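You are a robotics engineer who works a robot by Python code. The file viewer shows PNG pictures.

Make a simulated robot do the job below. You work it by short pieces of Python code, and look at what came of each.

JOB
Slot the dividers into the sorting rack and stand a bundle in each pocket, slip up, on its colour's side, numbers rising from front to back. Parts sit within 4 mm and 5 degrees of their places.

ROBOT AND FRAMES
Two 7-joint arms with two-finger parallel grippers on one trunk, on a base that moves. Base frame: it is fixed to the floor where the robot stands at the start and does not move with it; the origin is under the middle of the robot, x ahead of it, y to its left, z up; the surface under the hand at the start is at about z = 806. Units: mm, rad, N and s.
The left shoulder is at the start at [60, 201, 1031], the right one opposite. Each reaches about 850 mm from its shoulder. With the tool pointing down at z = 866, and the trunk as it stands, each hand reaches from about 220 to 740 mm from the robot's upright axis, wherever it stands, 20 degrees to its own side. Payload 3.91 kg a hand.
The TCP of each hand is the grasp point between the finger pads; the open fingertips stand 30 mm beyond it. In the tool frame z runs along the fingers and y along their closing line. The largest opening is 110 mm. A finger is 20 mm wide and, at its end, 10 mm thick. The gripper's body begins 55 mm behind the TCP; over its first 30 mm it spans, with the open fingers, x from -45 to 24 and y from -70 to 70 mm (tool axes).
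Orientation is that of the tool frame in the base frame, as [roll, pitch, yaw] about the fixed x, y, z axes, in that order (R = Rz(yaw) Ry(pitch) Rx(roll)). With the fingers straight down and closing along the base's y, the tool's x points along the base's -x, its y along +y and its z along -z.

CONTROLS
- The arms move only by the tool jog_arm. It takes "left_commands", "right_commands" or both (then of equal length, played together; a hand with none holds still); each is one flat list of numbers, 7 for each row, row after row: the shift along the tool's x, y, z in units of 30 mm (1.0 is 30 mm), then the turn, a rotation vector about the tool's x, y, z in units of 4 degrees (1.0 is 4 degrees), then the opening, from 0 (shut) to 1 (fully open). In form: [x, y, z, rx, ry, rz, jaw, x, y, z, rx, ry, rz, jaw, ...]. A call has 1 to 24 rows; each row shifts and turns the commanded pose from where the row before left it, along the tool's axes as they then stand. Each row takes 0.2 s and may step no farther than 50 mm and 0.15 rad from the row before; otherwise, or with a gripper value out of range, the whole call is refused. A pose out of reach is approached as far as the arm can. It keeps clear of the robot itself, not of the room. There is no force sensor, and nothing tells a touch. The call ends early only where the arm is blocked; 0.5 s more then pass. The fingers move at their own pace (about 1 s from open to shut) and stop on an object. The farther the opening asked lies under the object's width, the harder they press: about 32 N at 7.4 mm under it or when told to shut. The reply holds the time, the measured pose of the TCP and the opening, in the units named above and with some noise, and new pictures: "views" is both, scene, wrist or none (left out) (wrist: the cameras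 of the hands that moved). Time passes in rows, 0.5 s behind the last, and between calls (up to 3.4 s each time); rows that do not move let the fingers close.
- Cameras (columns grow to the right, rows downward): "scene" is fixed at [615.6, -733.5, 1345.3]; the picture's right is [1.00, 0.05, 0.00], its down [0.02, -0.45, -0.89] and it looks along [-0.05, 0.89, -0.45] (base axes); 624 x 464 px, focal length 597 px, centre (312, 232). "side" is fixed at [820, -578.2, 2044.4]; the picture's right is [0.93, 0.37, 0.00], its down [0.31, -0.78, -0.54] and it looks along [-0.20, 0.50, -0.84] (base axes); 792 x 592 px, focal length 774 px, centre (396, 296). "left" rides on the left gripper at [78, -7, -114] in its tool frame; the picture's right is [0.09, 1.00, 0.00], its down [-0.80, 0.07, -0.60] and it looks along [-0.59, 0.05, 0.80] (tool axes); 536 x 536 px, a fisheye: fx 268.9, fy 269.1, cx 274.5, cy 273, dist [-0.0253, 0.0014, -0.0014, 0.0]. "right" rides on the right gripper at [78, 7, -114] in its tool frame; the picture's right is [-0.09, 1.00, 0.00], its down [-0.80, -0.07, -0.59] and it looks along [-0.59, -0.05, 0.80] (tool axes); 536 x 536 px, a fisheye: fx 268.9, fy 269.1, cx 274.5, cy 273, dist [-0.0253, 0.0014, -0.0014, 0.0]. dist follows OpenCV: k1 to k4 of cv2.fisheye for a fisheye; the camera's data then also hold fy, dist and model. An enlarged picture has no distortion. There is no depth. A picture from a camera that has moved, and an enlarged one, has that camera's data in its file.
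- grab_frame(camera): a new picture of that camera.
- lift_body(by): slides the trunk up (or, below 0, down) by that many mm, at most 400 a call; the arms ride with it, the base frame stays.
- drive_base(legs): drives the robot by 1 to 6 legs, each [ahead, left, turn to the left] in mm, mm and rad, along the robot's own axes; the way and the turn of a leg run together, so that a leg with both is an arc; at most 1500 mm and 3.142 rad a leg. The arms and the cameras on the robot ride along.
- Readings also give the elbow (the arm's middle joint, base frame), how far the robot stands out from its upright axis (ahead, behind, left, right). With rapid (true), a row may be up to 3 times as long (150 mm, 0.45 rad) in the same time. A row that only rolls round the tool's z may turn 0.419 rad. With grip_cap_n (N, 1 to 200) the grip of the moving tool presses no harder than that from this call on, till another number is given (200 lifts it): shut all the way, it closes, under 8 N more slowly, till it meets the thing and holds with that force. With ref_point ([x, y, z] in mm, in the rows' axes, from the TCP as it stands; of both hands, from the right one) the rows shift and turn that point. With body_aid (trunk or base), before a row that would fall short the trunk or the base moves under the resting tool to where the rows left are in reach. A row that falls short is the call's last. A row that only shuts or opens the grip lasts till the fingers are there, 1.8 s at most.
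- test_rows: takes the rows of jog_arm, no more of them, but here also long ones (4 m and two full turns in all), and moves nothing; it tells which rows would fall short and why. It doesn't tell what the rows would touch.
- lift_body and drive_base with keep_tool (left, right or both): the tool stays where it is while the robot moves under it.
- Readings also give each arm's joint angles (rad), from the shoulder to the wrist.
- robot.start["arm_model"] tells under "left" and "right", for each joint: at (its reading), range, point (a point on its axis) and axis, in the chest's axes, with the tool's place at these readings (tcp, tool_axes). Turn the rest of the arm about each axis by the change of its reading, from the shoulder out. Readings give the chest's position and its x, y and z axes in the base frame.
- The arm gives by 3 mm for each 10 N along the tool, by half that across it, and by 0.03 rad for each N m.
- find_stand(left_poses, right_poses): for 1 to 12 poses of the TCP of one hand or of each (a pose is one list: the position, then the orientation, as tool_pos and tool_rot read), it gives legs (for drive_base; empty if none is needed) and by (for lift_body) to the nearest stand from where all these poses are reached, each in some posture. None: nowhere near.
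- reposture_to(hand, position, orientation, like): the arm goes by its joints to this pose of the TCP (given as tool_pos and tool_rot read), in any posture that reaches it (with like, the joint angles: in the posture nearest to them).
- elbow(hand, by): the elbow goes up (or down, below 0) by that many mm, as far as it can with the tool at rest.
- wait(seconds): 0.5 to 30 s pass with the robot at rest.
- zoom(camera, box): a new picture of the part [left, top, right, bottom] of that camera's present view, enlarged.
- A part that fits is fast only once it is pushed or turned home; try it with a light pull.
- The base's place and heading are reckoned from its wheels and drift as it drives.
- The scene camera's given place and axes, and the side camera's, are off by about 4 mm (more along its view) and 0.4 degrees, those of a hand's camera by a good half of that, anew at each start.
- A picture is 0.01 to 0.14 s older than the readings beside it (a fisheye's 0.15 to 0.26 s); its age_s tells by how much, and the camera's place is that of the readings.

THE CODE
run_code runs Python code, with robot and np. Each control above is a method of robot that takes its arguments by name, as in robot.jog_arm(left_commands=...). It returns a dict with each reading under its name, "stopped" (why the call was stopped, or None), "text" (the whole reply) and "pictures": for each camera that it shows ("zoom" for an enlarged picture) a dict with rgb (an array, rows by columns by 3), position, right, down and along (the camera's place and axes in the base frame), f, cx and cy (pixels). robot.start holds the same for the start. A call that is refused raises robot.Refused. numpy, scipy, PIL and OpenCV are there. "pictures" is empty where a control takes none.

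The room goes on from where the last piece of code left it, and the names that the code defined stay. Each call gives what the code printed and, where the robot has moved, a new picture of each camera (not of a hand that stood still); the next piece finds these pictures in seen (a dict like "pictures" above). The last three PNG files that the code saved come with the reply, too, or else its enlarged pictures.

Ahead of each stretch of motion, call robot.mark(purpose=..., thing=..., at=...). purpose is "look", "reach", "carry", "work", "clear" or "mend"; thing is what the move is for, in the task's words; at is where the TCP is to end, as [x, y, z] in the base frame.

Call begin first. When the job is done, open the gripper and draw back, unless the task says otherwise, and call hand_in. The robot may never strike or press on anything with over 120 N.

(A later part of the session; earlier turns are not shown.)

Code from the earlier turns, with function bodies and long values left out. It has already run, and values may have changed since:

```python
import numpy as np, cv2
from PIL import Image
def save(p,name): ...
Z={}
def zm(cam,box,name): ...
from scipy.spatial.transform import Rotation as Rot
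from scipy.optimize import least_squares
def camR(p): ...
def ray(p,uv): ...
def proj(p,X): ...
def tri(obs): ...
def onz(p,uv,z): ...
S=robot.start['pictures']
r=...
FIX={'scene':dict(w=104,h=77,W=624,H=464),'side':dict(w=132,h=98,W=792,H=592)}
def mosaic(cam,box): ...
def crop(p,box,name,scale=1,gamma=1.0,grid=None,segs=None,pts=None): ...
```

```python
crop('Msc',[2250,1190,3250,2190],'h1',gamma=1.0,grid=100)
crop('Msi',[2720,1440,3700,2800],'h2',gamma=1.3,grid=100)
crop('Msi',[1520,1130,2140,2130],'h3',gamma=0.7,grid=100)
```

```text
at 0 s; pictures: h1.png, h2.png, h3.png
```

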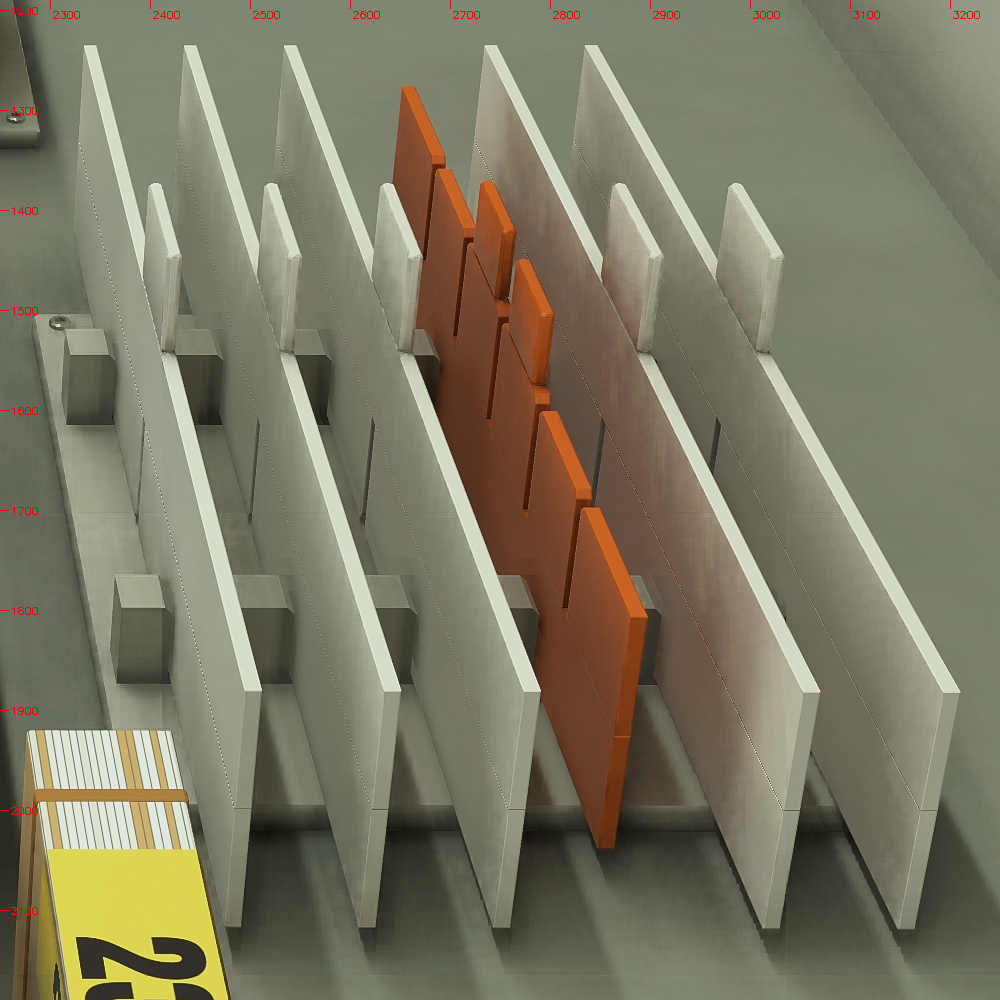

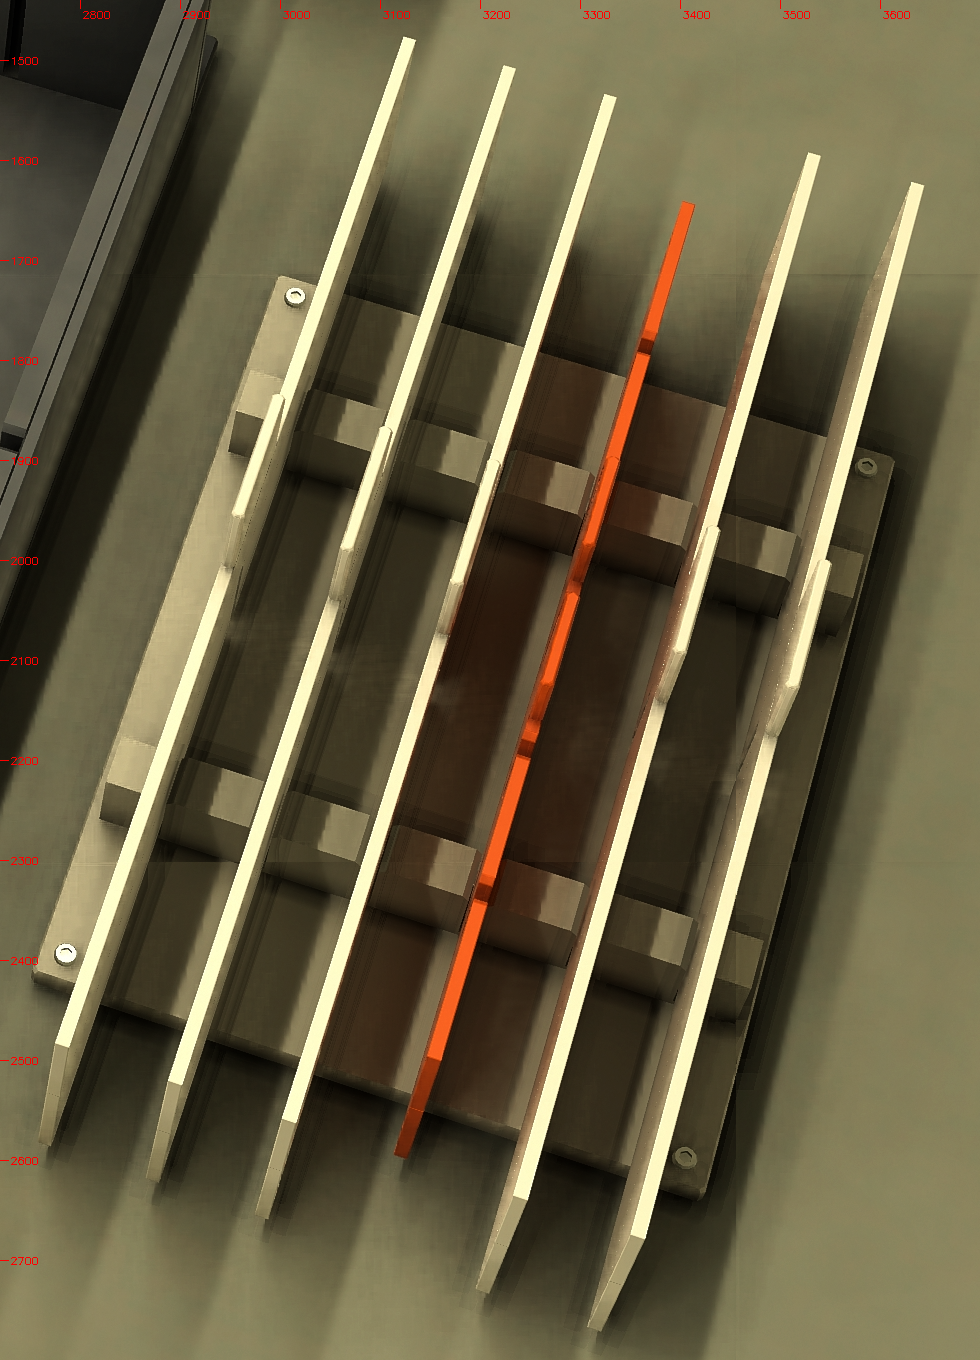

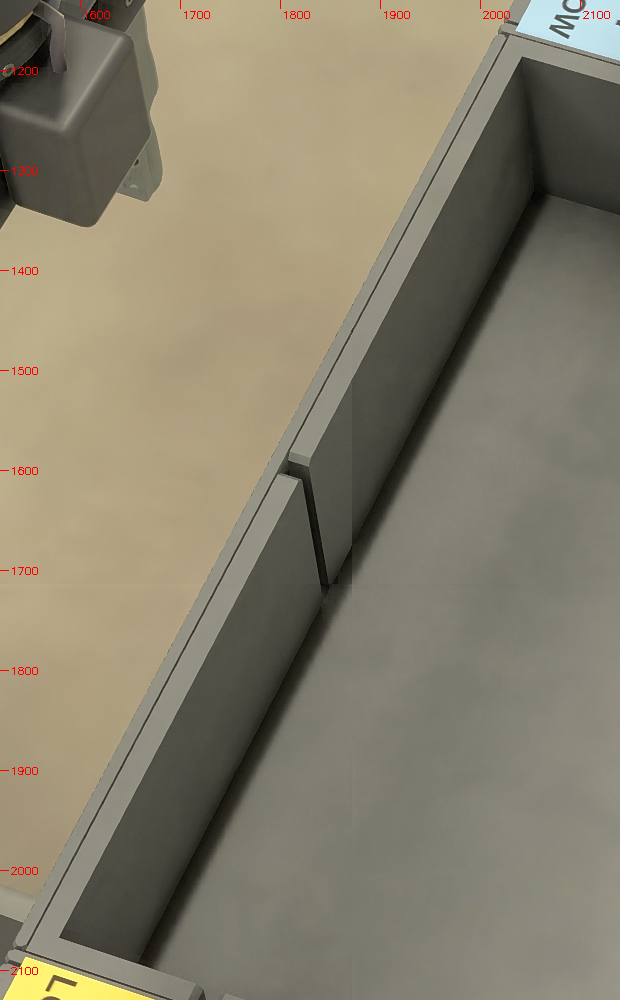

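```python
def zq(cam,box,name=None):
    p=robot.zoom(camera=cam,box=[int(round(b)) for b in box])['pictures']['zoom']; p['cam']=cam
    if name: Z[name]=p
    return p
def sheet(ims,name,cols=2):
    h=max(i.shape[0] for i in ims); w=max(i.shape[1] for i in ims)
    rows=(len(ims)+cols-1)//cols
    out=np.zeros((rows*h,cols*w,3),np.uint8)
    for k,i in enumerate(ims):
        out[(k//cols)*h:(k//cols)*h+i.shape[0],(k%cols)*w:(k%cols)*w+i.shape[1]]=i
    Image.fromarray(out).save(name+'.png')
def full(p,**k):
    p=Z[p] if isinstance(p,str) else p
    return crop(p,[0,0,p['rgb'].shape[1],p['rgb'].shape[0]],None,**k)
for n,c,b in [('L1','left',[265,130,355,220]),('L2','left',[255,215,345,305]),('L3','left',[70,135,150,215]),('L4','left',[80,205,160,285]),('L5','left',[130,200,220,290]),('L6','left',[335,200,425,290]),
              ('R1','right',[215,130,305,220]),('R2','right',[225,215,315,305]),('R3','right',[415,130,495,210]),('R4','right',[400,205,480,285]),('R5','right',[130,210,220,300]),('R6','right',[335,195,425,285])]:
    zq(c,b,n)
sheet([full('L%d'%i,gamma=0.7) for i in range(1,7)],'i1',3)
sheet([full('R%d'%i,gamma=0.7) for i in range(1,7)],'i2',3)
```

```text
at 0 s; pictures: i1.png, i2.png
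```

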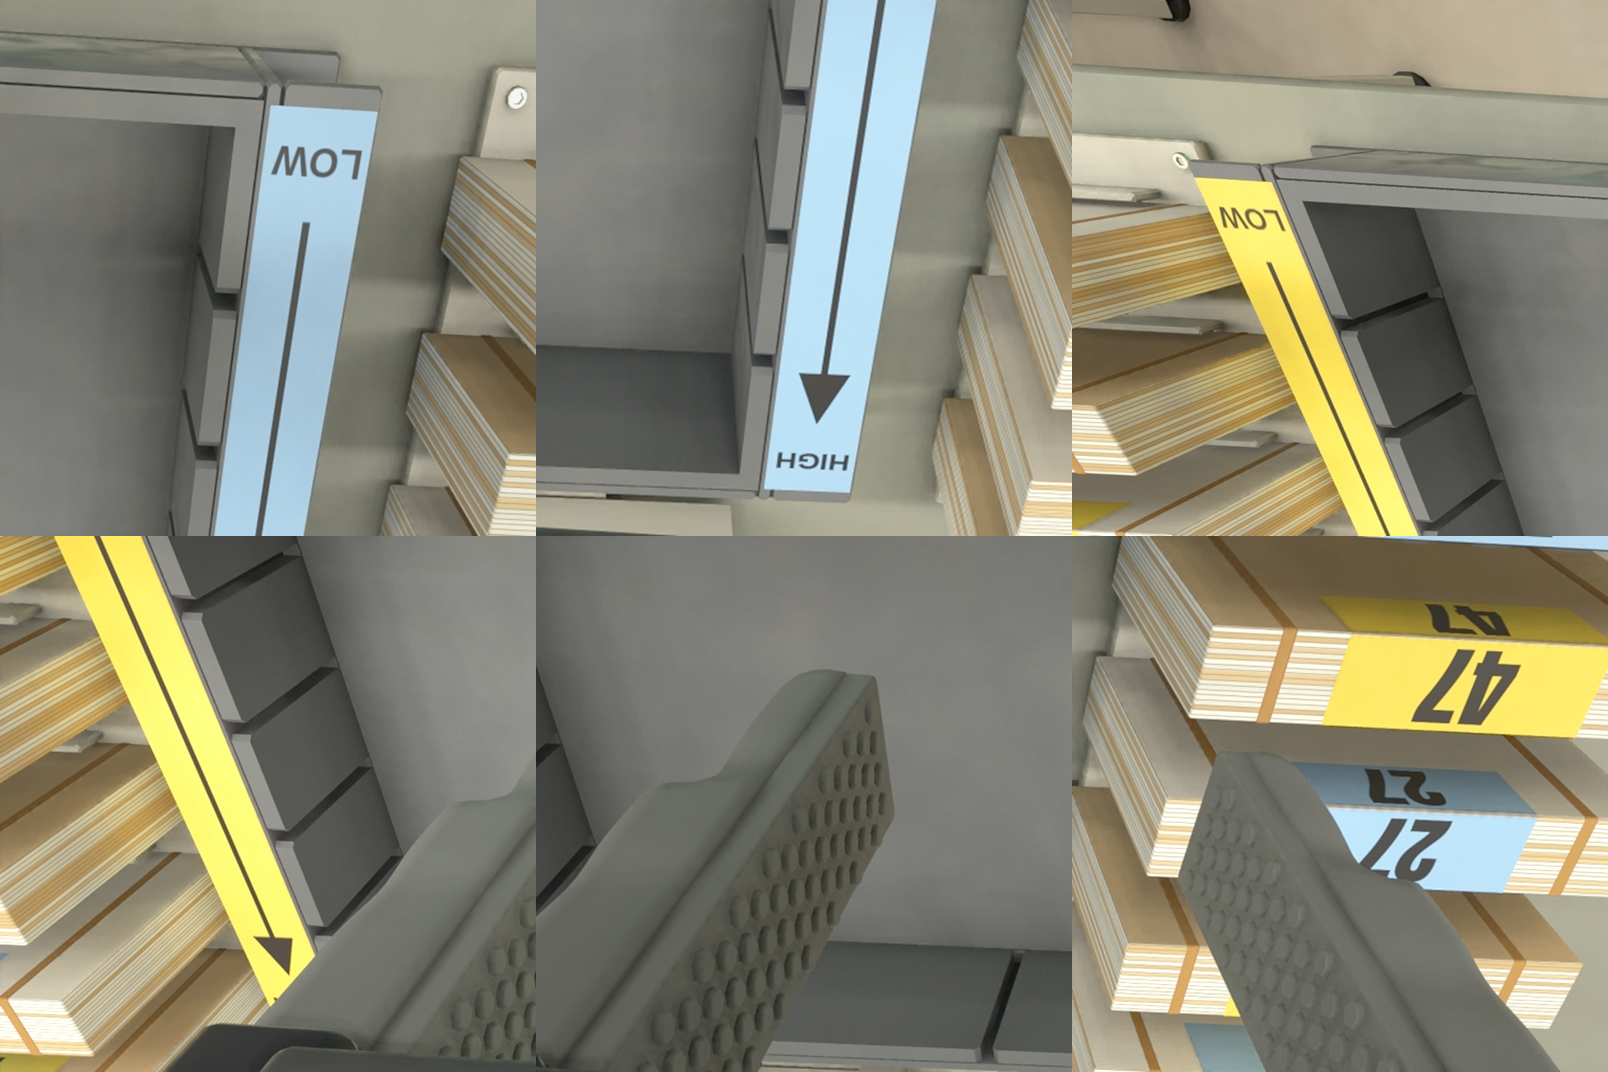

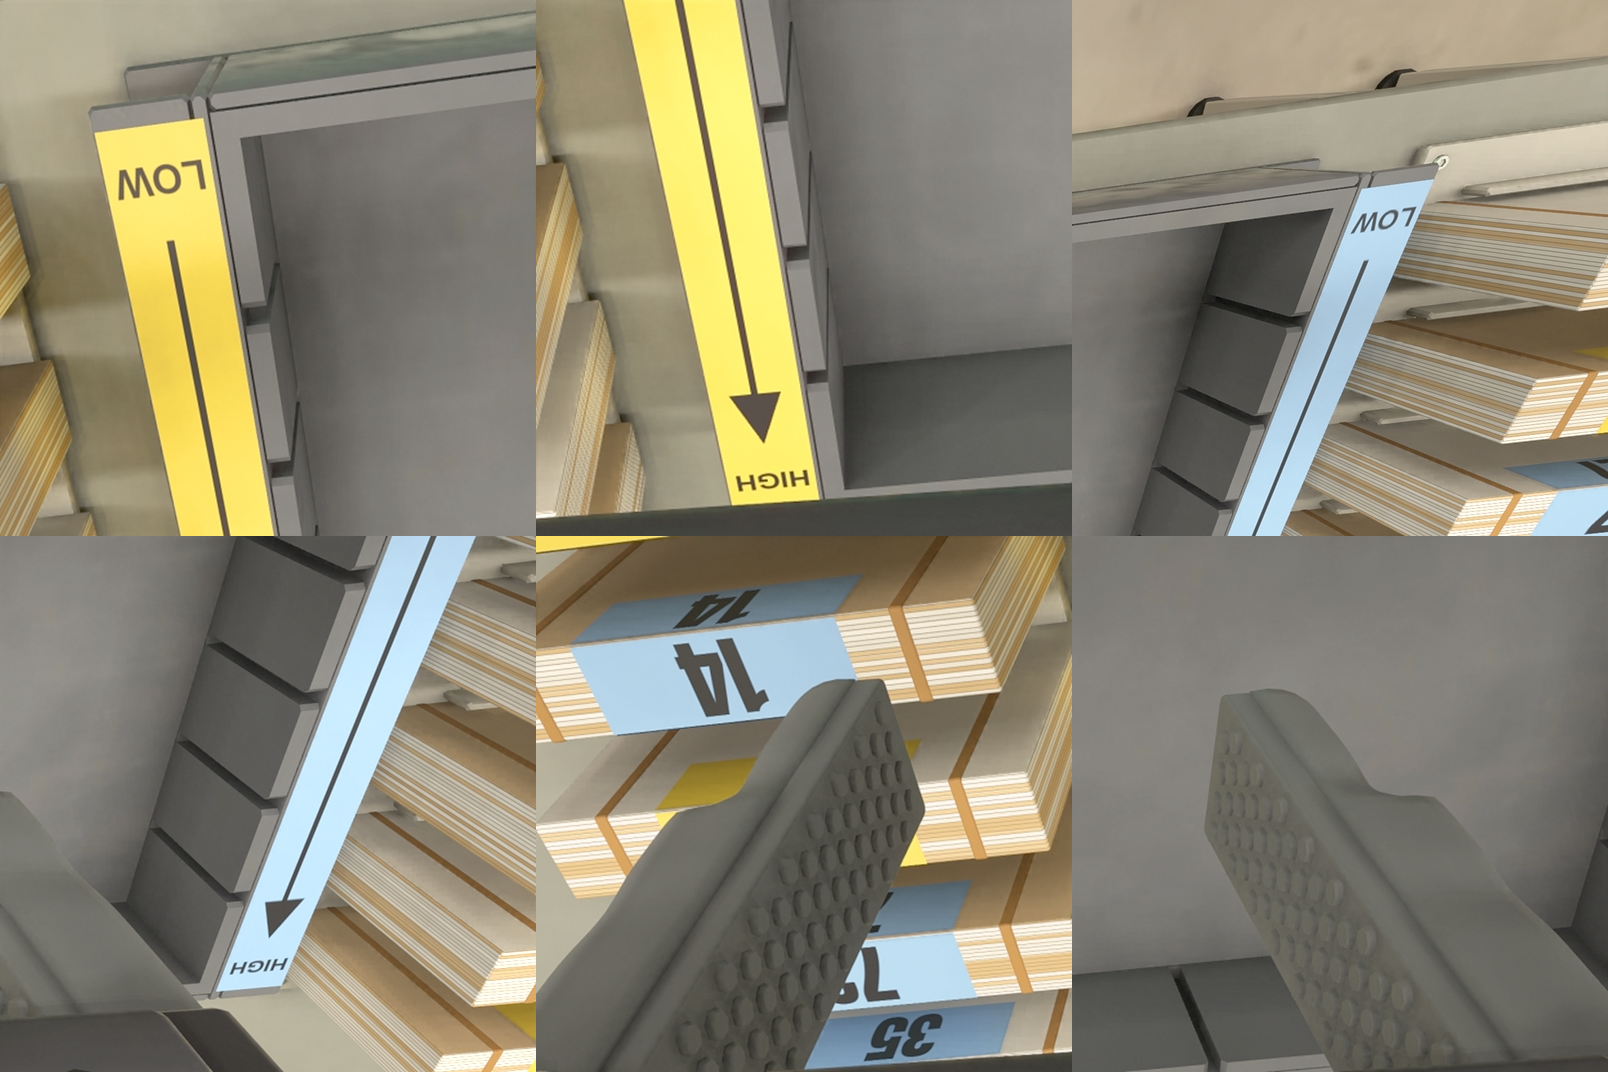

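```python
Z['Msc']['cam']='scene';Z['Msi']['cam']='side'
def corr(p,c):
    # c: 3 shifts (camera axes, mm), 3 turns (camera axes, rad)
    q=dict(p); R0=camR(p); R=R0@Rot.from_rotvec(c[3:]).as_matrix()
    q['position']=np.array(p['position'])+R0@c[:3]; q['right'],q['down'],q['along']=R.T
    return q
def Rz(a): return Rot.from_euler('z',a).as_matrix()
def rackT(P,X): return np.asarray(X,float)@Rz(P['ryaw']).T+np.array([P['rx'],P['ry'],P['rz']])
def rpt(P,n):
    s=1 if n[0]=='b' else -1; k=n[1:]
    L={'lo':(-P['xl'],s*P['yo'],P['hl']),'li':(-P['xl'],s*P['yi'],P['hl']),'ho':(P['xl'],s*P['yo'],P['hl']),'hi':(P['xl'],s*P['yi'],P['hl']),
       'as':(P['xas'],s*(P['yo']+P['yi'])/2,P['hl']),'at':(P['xat'],s*(P['yo']+P['yi'])/2,P['hl']),'cl':(-P['a'],s*P['b'],0),'ch':(P['a'],s*P['b'],0),
       'fl':(-P['a'],s*P['b'],-P['dep']),'fh':(P['a'],s*P['b'],-P['dep'])}
    return rackT(P,L[k])
OB=[]
def add(img,off,d):
    for n,uv in d.items(): OB.append((img,n,np.array(uv,float)+off))
add('Msc',(860,1150),dict(blo=(348,49),bho=(1256,49),bhi=(1260,86),bli=(333,87),bas=(430,68),bat=(1165,68),bcl=(345,99),bch=(1243,99),ycl=(77,719),ych=(1309,722),yli=(40,740),yhi=(1340,743),yho=(1348,821),bfh=(1239,292),bfl=(364,292)))
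add('Msi',(1460,1900),dict(yli=(86,187),ylo=(40,274),yhi=(1074,516),yho=(1039,611),yas=(158,263),yat=(952,527),ycl=(119,168),ych=(1066,481)))
add('Msi',(2000,1050),dict(blo=(70,45),bli=(36,111),bho=(941,292),bhi=(917,362),bas=(137,102),bat=(838,300),bcl=(43,137),bch=(889,378)))
add('L1',(0,0),dict(bli=(271,105),blo=(377,112),bas=(305,223),bcl=(235,127)))
add('L2',(-536,0),dict(bhi=(763,489),bho=(850,492),bat=(817,423),bch=(740,473)))
add('L3',(-1072,0),dict(ylo=(1196,177),yli=(1272,182),yas=(1269,262),ycl=(1303,201)))
add('L4',(0,-536),dict(yat=(289,975)))
add('R1',(0,0),dict(ylo=(95,132),yli=(203,118),yas=(171,241),ycl=(240,138)))
add('R2',(-536,0),dict(yat=(764,443),ych=(844,490)))
add('R3',(-1072,0),dict(bli=(1368,188),blo=(1431,180),bas=(1366,261),bcl=(1333,208)))
add('R4',(0,-536),dict(bat=(270,938),bhi=(219,992),bho=(286,986),bch=(197,984)))
# dividers in the stand: top corners (mid thickness)
dsc={'0f':(90,46),'1f':(190,46),'2f':(290,46),'3f':(408,87),'4f':(491,46),'5f':(591,46),'0n':(253,691),'1n':(392,691),'2n':(532,691),'3n':(639,616),'4n':(811,692),'5n':(951,692),
     '0b':(233,927),'1b':(367,927),'2b':(501,927),'3b':(606,848),'4b':(771,928),'5b':(906,929)}
dsi={'0f':(409,38),'1f':(509,67),'2f':(610,96),'3f':(688,203),'4f':(814,154),'5f':(917,184),'0n':(62,1044),'1n':(176,1082),'2n':(290,1121),'3n':(434,1060),'4n':(521,1197),'5n':(638,1236),
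     '0b':(45,1145),'1b':(153,1181),'2b':(262,1218),'3b':(401,1157),'4b':(483,1292),'5b':(595,1329)}
add('Msc',(2250,1190),{'D'+k:v for k,v in dsc.items()}); add('Msi',(2720,1440),{'D'+k:v for k,v in dsi.items()})
def dpt(P,n):
    i=int(n[1]); L=P['Lo'] if i==3 else P['Lw']
    y=L/2 if n[2]=='f' else -L/2; z=-P['Hd'] if n[2]=='b' else 0
    return np.array([(i-2.5)*P['dp'],y,z])@Rz(P['dyaw']).T+np.array([P['dx'],P['dy'],P['dz']])
P=dict(rx=501,ry=123,rz=875,ryaw=.035,xl=149,yo=212,yi=184,hl=0.5,xas=-115,xat=118,a=145,b=174,dep=65,Lo=300,Lw=362,Hd=65,dp=32,dyaw=.035,dx=800,dy=135,dz=876)
CAL={c:np.zeros(6) for c in ['scene','side','left','right']}
PRI={'scene':np.r_[2.5,2.5,5,[.004]*3],'side':np.r_[2.5,2.5,5,[.004]*3],'left':np.r_[[1.6]*3,[.0028]*3],'right':np.r_[[1.6]*3,[.0028]*3]}
def ptf(P,n): return dpt(P,n) if n[0]=='D' else rpt(P,n)
keys=list(P)
def unpack(x):
    Q=dict(P); Q.update(zip(keys,x[:len(keys)])); C={c:x[len(keys)+6*i:len(keys)+6*i+6] for i,c in enumerate(CAL)}
    return Q,C
def res(x):
    Q,C=unpack(x); cs={}; r=[]
    for img,n,uv in OB:
        if img not in cs: cs[img]=corr(Z[img],C[Z[img]['cam']])
        r+=list(proj(cs[img],ptf(Q,n))-uv)
    for c in C: r+=list(C[c]/PRI[c])
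    return np.array(r)
x0=np.r_[[P[k] for k in keys],np.zeros(24)]
s=least_squares(res,x0,x_scale='jac'); P,CAL=unpack(s.x)
sd=np.sqrt(np.diag(np.linalg.inv(s.jac.T@s.jac)))
print({k:(round(v,4),round(e,4)) for (k,v),e in zip(P.items(),sd)})
for c in CAL: print(c,CAL[c][:3],np.degrees(CAL[c][3:]))
r=s.fun[:-24].reshape(-1,2); print('rms',r.std(),[(OB[i][:2],r[i]) for i in np.argsort(-np.abs(r).max(1))[:5]])
a=zq('scene',[90,60,194,160],'F1'); b=zq('scene',[150,10,230,100],'F2'); c=zq('side',[195,200,295,295],'F3'); d=zq('side',[280,70,370,155],'F4')
sheet([full(n,gamma=.7) for n in ['F1','F2','F3','F4']],'j1',2)
```

```text
{'rx': (np.float64(501.426), np.float64(1.1158)), 'ry': (np.float64(122.0311), np.float64(1.174)), 'rz': (np.float64(875.3785), np.float64(1.6184)), 'ryaw': (np.float64(0.0329), np.float64(0.0014)), 'xl': (np.float64(149.1554), np.float64(0.4567)), 'yo': (np.float64(212.9304), np.float64(0.6491)), 'yi': (np.float64(183.3667), np.float64(0.5597)), 'hl': (np.float64(0.458), np.float64(0.1418)), 'xas': (np.float64(-119.4491), np.float64(0.3835)), 'xat': (np.float64(118.9572), np.float64(0.3898)), 'a': (np.float64(143.1262), np.float64(0.4409)), 'b': (np.float64(174.1069), np.float64(0.5334)), 'dep': (np.float64(69.1449), np.float64(0.3721)), 'Lo': (np.float64(298.35), np.float64(0.9681)), 'Lw': (np.float64(359.9578), np.float64(1.1162)), 'Hd': (np.float64(67.3784), np.float64(0.2626)), 'dp': (np.float64(31.8187), np.float64(0.1018)), 'dyaw': (np.float64(0.0332), np.float64(0.0014)), 'dx': (np.float64(799.7159), np.float64(1.651)), 'dy': (np.float64(131.3333), np.float64(1.329)), 'dz': (np.float64(877.6484), np.float64(1.6391))}
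scene [ 0.21  1.5  -5.74] [0.13 0.09 0.44]
side [0.33 1.78 8.99] [ 0.03 -0.11 -0.16]
left [ 0.76 -0.44 -0.83] [0.03 0.08 0.1 ]
right [ 0.22  1.1  -0.49] [-0.01 -0.   -0.06]
rms 0.7875933254398104 [(('R3', 'bli'), array([-5.22,  1.14])), (('R4', 'bch'), array([ 3.49, -0.62])), (('R4', 'bho'), array([-3.49,  0.25])), (('R3', 'blo'), array([ 3.41, -0.56])), (('Msi', 'bho'), array([ 1.72, -0.51]))]
at 0 s; pictures: j1.png
```

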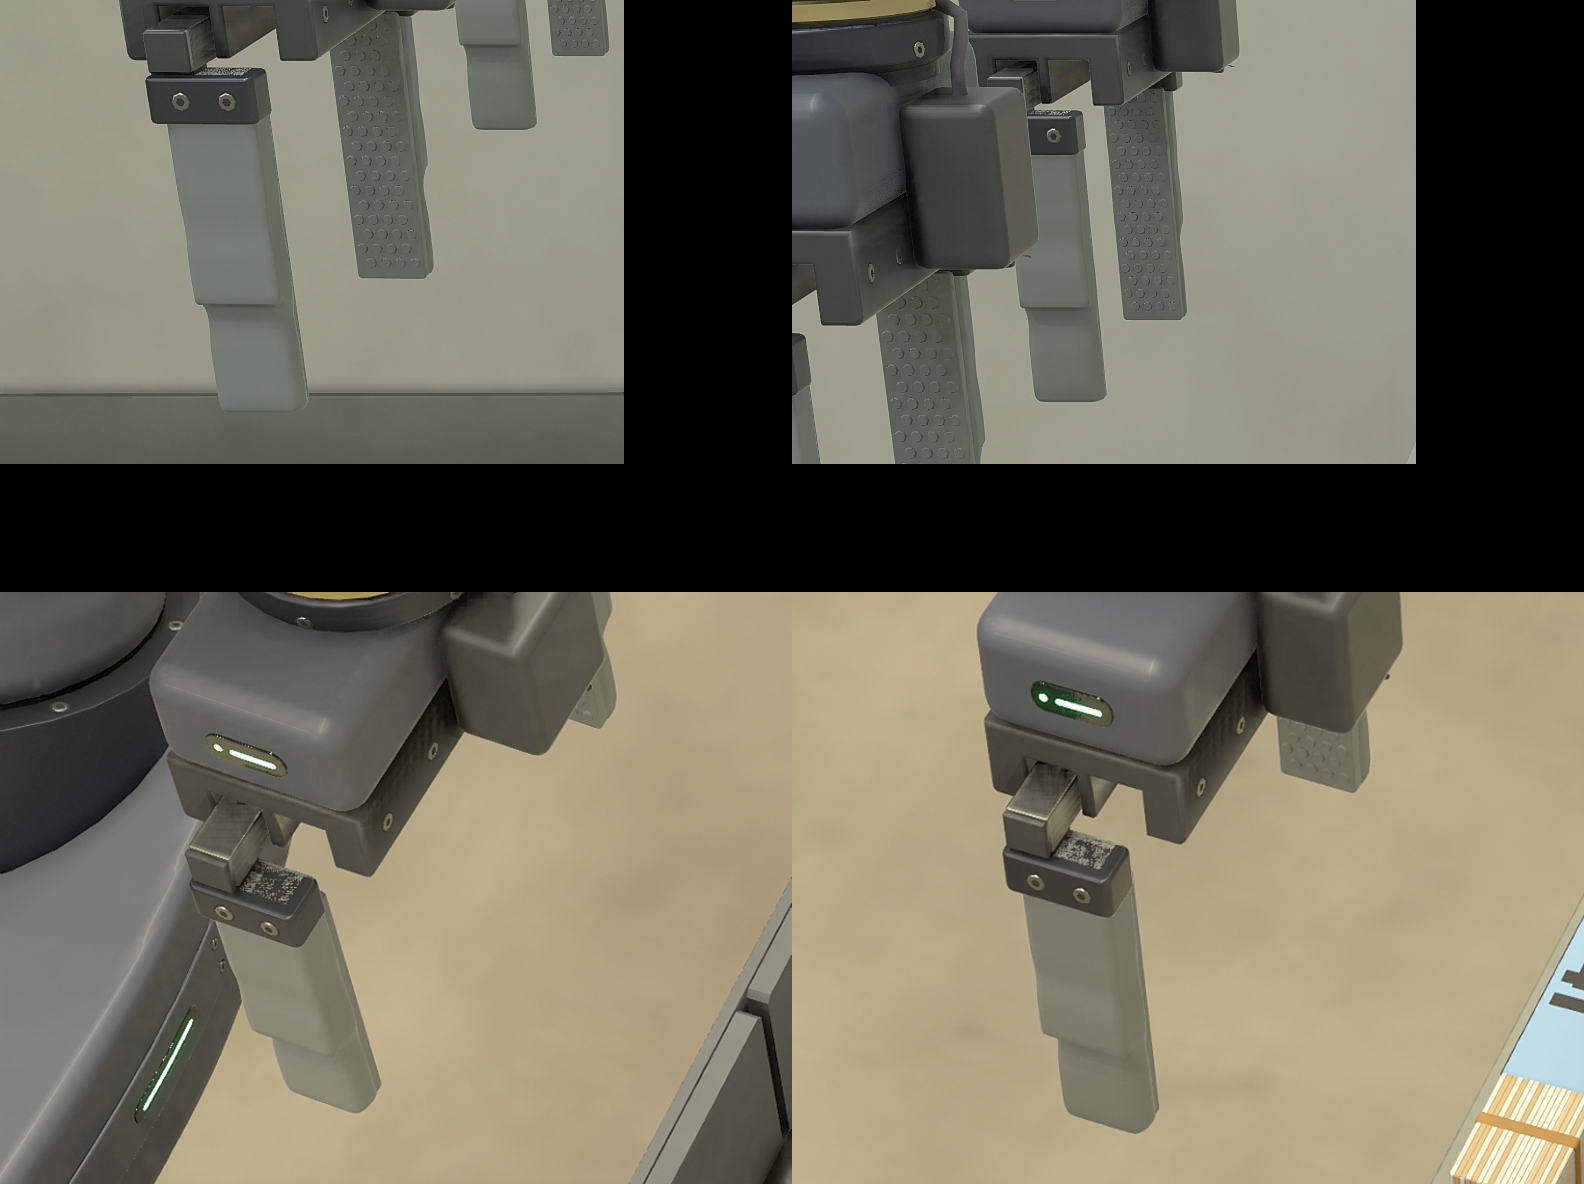

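```python
OB=[o for o in OB if o[:2] not in [('R3','bli'),('R4','bch'),('R4','bho'),('R3','blo')]]
st=robot.start
def toolpose(r,h): return np.array(r[h+'_tool_pos'],float),Rot.from_euler('xyz',r[h+'_tool_rot']).as_matrix()
TP={h:toolpose(st,h) for h in ['left','right']}
for h in TP:
    p,R=TP[h]; c=S[h]; print(h,'mount',R.T@(c['position']-p),(R.T@camR(c)).T.round(4).tolist())
add('F1',(0,0),{'Fr++':(358,277),'Fr-+':(426,278)})
add('F2',(-792,0),{'Fl++':(1124,319),'Fl-+':(1182,319)})
add('F4',(-792,-592),{'Fl++':(1282,772),'Fl-+':(1355,792)})
add('L5',(-536,-536),{'Fl+-':(877,678),'Fl--':(895,812)}); add('L6',(-1072,-536),{'Fl++':(1217,754),'Fl-+':(1179,879)})
add('R5',(-536,-536),{'Fr+-':(882,680),'Fr--':(925,812)}); add('R6',(-1072,-536),{'Fr++':(1222,696),'Fr-+':(1205,830)})
P.update(fw=10,fo=55,ft=30,**{f'e{h}{i}':0. for h in 'lr' for i in range(3)})
def fpt(P,n):
    p,R=TP['left' if n[1]=='l' else 'right']
    return p+np.array([P[f'e{n[1]}{i}'] for i in range(3)])+R@np.array([P['fw']*(1 if n[2]=='+' else -1),P['fo']*(1 if n[3]=='+' else -1),P['ft']])
def ptf(P,n): return dpt(P,n) if n[0]=='D' else fpt(P,n) if n[0]=='F' else rpt(P,n)
keys=list(P)
PP=dict(fw=(10,.5),fo=(55,.5),ft=(30,.5),**{f'e{h}{i}':(0,.5) for h in 'lr' for i in range(3)})
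def res(x):
    Q,C=unpack(x); cs={}; r=[]
    for img,n,uv in OB:
        if img not in cs: cs[img]=corr(Z[img],C[Z[img]['cam']])
        r+=list((proj(cs[img],ptf(Q,n))-uv)/(2 if n[0]=='F' else 0.8))
    for c in C: r+=list(C[c]/PRI[c])
    for k,(m,e) in PP.items(): r.append((Q[k]-m)/e)
    return np.array(r)
def runba():
    global P,CAL
    s=least_squares(res,np.r_[[P[k] for k in keys],np.concatenate(list(CAL.values()))],x_scale='jac'); P,CAL=unpack(s.x)
    sd=np.sqrt(np.diag(np.linalg.inv(s.jac.T@s.jac)))
    print(' '.join(f'{k}={v:.4g}({e:.2g})' for (k,v),e in zip(P.items(),sd)))
    for c in CAL: print(c,CAL[c][:3],np.degrees(CAL[c][3:]))
    r=s.fun[:2*len(OB)].reshape(-1,2); print('cost',2*s.cost,'rms',r.std(),[(OB[i][:2],r[i]) for i in np.argsort(-np.abs(r).max(1))[:5]])
runba()
PP.update(dp=(32,.02),xl=(150,.1),Lw=(362,.2),Lo=(300,.2))
runba()
def C(n):
    p=Z[n] if isinstance(n,str) else n
    return corr(p,CAL[p['cam']])
def torack(X): return (np.asarray(X)-[P['rx'],P['ry'],P['rz']])@Rz(P['ryaw'])
def todiv(X): return (np.asarray(X)-[P['dx'],P['dy'],P['dz']])@Rz(P['dyaw'])
def onplane(p,uv,X0,n):
    o,d=ray(p,uv); return o+d*np.dot(np.asarray(X0)-o,n)/np.dot(d,n)
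sc,si=C('Msc'),C('Msi'); ex=Rz(P['dyaw'])[:,0]
for nm,a,b in [('w0 tab far',(155,184),(279,396)),('w0 tab near',(173,256),(238,515)),('w5 tab far',(735,184),(826,561)),('w5 tab near',(776,257),(793,686)),('oA far',(487,181),(613,457)),('oA near',(508,228),(589,542)),('oB far',(523,260),(573,594)),('oB near',(545,314),(546,685))]:
    X,e=tri([(sc,np.add(a,(2250,1190))),(si,np.add(b,(2720,1440)))]); print(nm,todiv(X),e)
ey=Rz(P['ryaw'])[:,1]
for u in [(494,160),(508,160),(642,160),(657,160),(790,160),(805,160),(938,160),(953,160),(1085,160),(1100,160)]:
    print('slot',torack(onplane(sc,np.add(u,(860,1150)),rackT(P,(0,P['b'],0)),ey)))
for u in [(210,359),(234,359),(1271,356),(1295,356)]: print('front/back slot',torack(onz(sc,np.add(u,(860,1150)),P['rz'])))
```

```text
left mount [  77.62   -5.81 -112.63] [[0.086, 0.9963, 0.0034], [-0.8006, 0.0712, -0.5949], [-0.5929, 0.0484, 0.8038]]
right mount [  77.7     7.81 -115.  ] [[-0.0877, 0.9961, 0.0008], [-0.802, -0.0702, -0.5932], [-0.5909, -0.0527, 0.805]]
rx=501.2(0.46) ry=121.6(0.43) rz=876.5(0.87) ryaw=0.03257(0.00098) xl=149(0.32) yo=212.7(0.44) yi=183.1(0.38) hl=0.3784(0.12) xas=-119.4(0.27) xat=118.8(0.28) a=143(0.31) b=174(0.36) dep=69.15(0.28) Lo=298(0.67) Lw=359.6(0.76) Hd=67.32(0.19) dp=31.79(0.071) dyaw=0.03286(0.001) dx=799.2(0.96) dy=130.8(0.64) dz=878.6(0.9) fw=9.484(0.093) fo=55.47(0.17) ft=30.13(0.46) el0=0.1267(0.39) el1=0.00467(0.44) el2=-0.6974(0.39) er0=-0.04668(0.38) er1=0.1066(0.42) er2=0.5654(0.39)
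scene [-0.28  0.74 -5.59] [0.13 0.1  0.46]
side [0.03 1.32 9.32] [ 0.03 -0.11 -0.14]
left [ 0.08 -0.19 -1.42] [0.02 0.09 0.12]
right [-0.52  1.11 -0.96] [-0.03  0.04  0.  ]
cost 107.20692914357232 rms 0.6534418761813997 [(('R4', 'bhi'), array([-2.63, -0.47])), (('Msi', 'bho'), array([ 2.28, -0.68])), (('Msi', 'D3n'), array([ 0.43, -1.84])), (('Msi', 'D0n'), array([0.48, 1.81])), (('L1', 'bas'), array([ 1.68, -0.57]))]
rx=501.9(0.39) ry=121.8(0.43) rz=874.5(0.59) ryaw=0.0325(0.00098) xl=150(0.073) yo=214(0.13) yi=184.2(0.12) hl=0.3693(0.12) xas=-120.1(0.12) xat=119.6(0.14) a=143.9(0.092) b=175.1(0.12) dep=69.59(0.25) Lo=300(0.16) Lw=361.9(0.16) Hd=67.75(0.13) dp=32(0.016) dyaw=0.03281(0.001) dx=801.8(0.43) dy=131.1(0.63) dz=876.6(0.62) fw=9.538(0.091) fo=55.79(0.14) ft=30.28(0.46) el0=0.1606(0.39) el1=0.6113(0.39) el2=-0.695(0.39) er0=-0.09986(0.38) er1=-0.383(0.39) er2=0.4173(0.39)
scene [  0.91   2.2  -10.86] [0.12 0.1  0.47]
side [0.74 2.21 2.05] [ 0.01 -0.1  -0.14]
left [ 0.53 -0.   -2.21] [0.05 0.14 0.15]
right [-0.9   1.09 -1.73] [-0.03  0.   -0.01]
cost 117.12130103255862 rms 0.6602273649719673 [(('R4', 'bhi'), array([-2.55, -0.25])), (('Msi', 'bho'), array([ 2.23, -0.52])), (('Msi', 'D0n'), array([0.51, 1.83])), (('L1', 'bas'), array([ 1.77, -0.57])), (('Msi', 'D3n'), array([ 0.48, -1.75]))]
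w0 tab far [-80.06  21.03  29.96] [0.07 0.07]
w0 tab near [-80.17 -21.05  29.38] [0.18 0.18]
w5 tab far [79.98 21.1  29.88] [0.16 0.16]
w5 tab near [ 79.95 -20.99  29.06] [0.27 0.27]
oA far [15.78 39.03 22.05] [0.18 0.18]
oA near [15.75  8.89 22.45] [0.2 0.2]
oB far [15.84 -9.18 22.08] [0.05 0.05]
oB near [ 15.45 -40.13  22.13] [0.37 0.37]
slot [-97.68 175.06 -21.51]
slot [-93.14 175.06 -21.52]
slot [-49.72 175.06 -21.52]
slot [-44.86 175.06 -21.52]
slot [ -1.82 175.06 -21.53]
slot [  3.03 175.06 -21.53]
slot [ 46.02 175.06 -21.54]
slot [ 50.86 175.06 -21.54]
slot [ 93.48 175.06 -21.55]
slot [ 98.32 175.06 -21.55]
front/back slot [-150.26    0.87    0.  ]
front/back slot [-143.58    0.88    0.  ]
front/back slot [144.05   3.01   0.  ]
front/back slot [150.69   3.02   0.  ]
at 0 s; pictures: none, as the robot has not moved
```

```python
p,R=TP['left']; c=C('L5')
for u in [(877,678),(820,671),(790,685),(745,745),(720,780),(668,784),(620,820),(560,895)]:
    X=onplane(c,np.subtract(u,(536,536)),p+R@[9.5,0,0],R[:,0]); print('finger',R.T@(X-p))
for k in S: S[k]['cam']=k
ce=dict(Z['e2'],cam='right')
for u in [(155,80),(175,97),(210,111),(255,118),(300,112),(345,93),(385,62),(405,35)]:
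    print('chest',onz(C(ce),u,835),onz(C(ce),u,790))
print('base',[onz(C(ce),u,200) for u in [(232,150),(245,165),(270,166),(297,160),(309,140)]])
crop('Msi',[2120,540,3320,1440],'k1',grid=100)
crop('Msi',[1150,2230,2700,3400],'k2',grid=100)
sheet([crop('Msc',[1240,830,2640,1340],None,grid=100),crop('Msc',[600,1880,2600,2780],None,grid=100,scale=0.7)],'k3',1)
```

```text
finger [  9.5  -55.    30.65]
finger [  9.5  -61.95  31.34]
finger [  9.5  -64.03  26.96]
finger [  9.5  -63.69  11.71]
finger [  9.5  -63.4    3.92]
finger [  9.5  -68.     2.35]
finger [  9.5  -69.53  -5.12]
finger [  9.5  -69.03 -18.23]
chest [ 119.31 -239.69  835.  ] [ 100.91 -262.18  790.  ]
chest [ 143.73 -210.01  835.  ] [ 127.85 -229.44  790.  ]
chest [ 169.46 -141.54  835.  ] [ 156.22 -153.92  790.  ]
chest [188.77 -41.83 835.  ] [177.52 -43.95 790.  ]
chest [188.91  61.01 835.  ] [177.67  69.48 790.  ]
chest [170.86 155.17 835.  ] [157.77 173.33 790.  ]
chest [139.56 222.98 835.  ] [123.24 248.13 790.  ]
chest [113.83 246.49 835.  ] [ 94.87 274.05 790.  ]
base [array([ 148.73, -235.58,  200.  ]), array([ 227.93, -168.4 ,  200.  ]), array([247.7 ,  -3.49, 200.  ]), array([232.96, 174.11, 200.  ]), array([146.34, 242.1 , 200.  ])]
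at 0 s; pictures: k1.png, k2.png, k3.png
```

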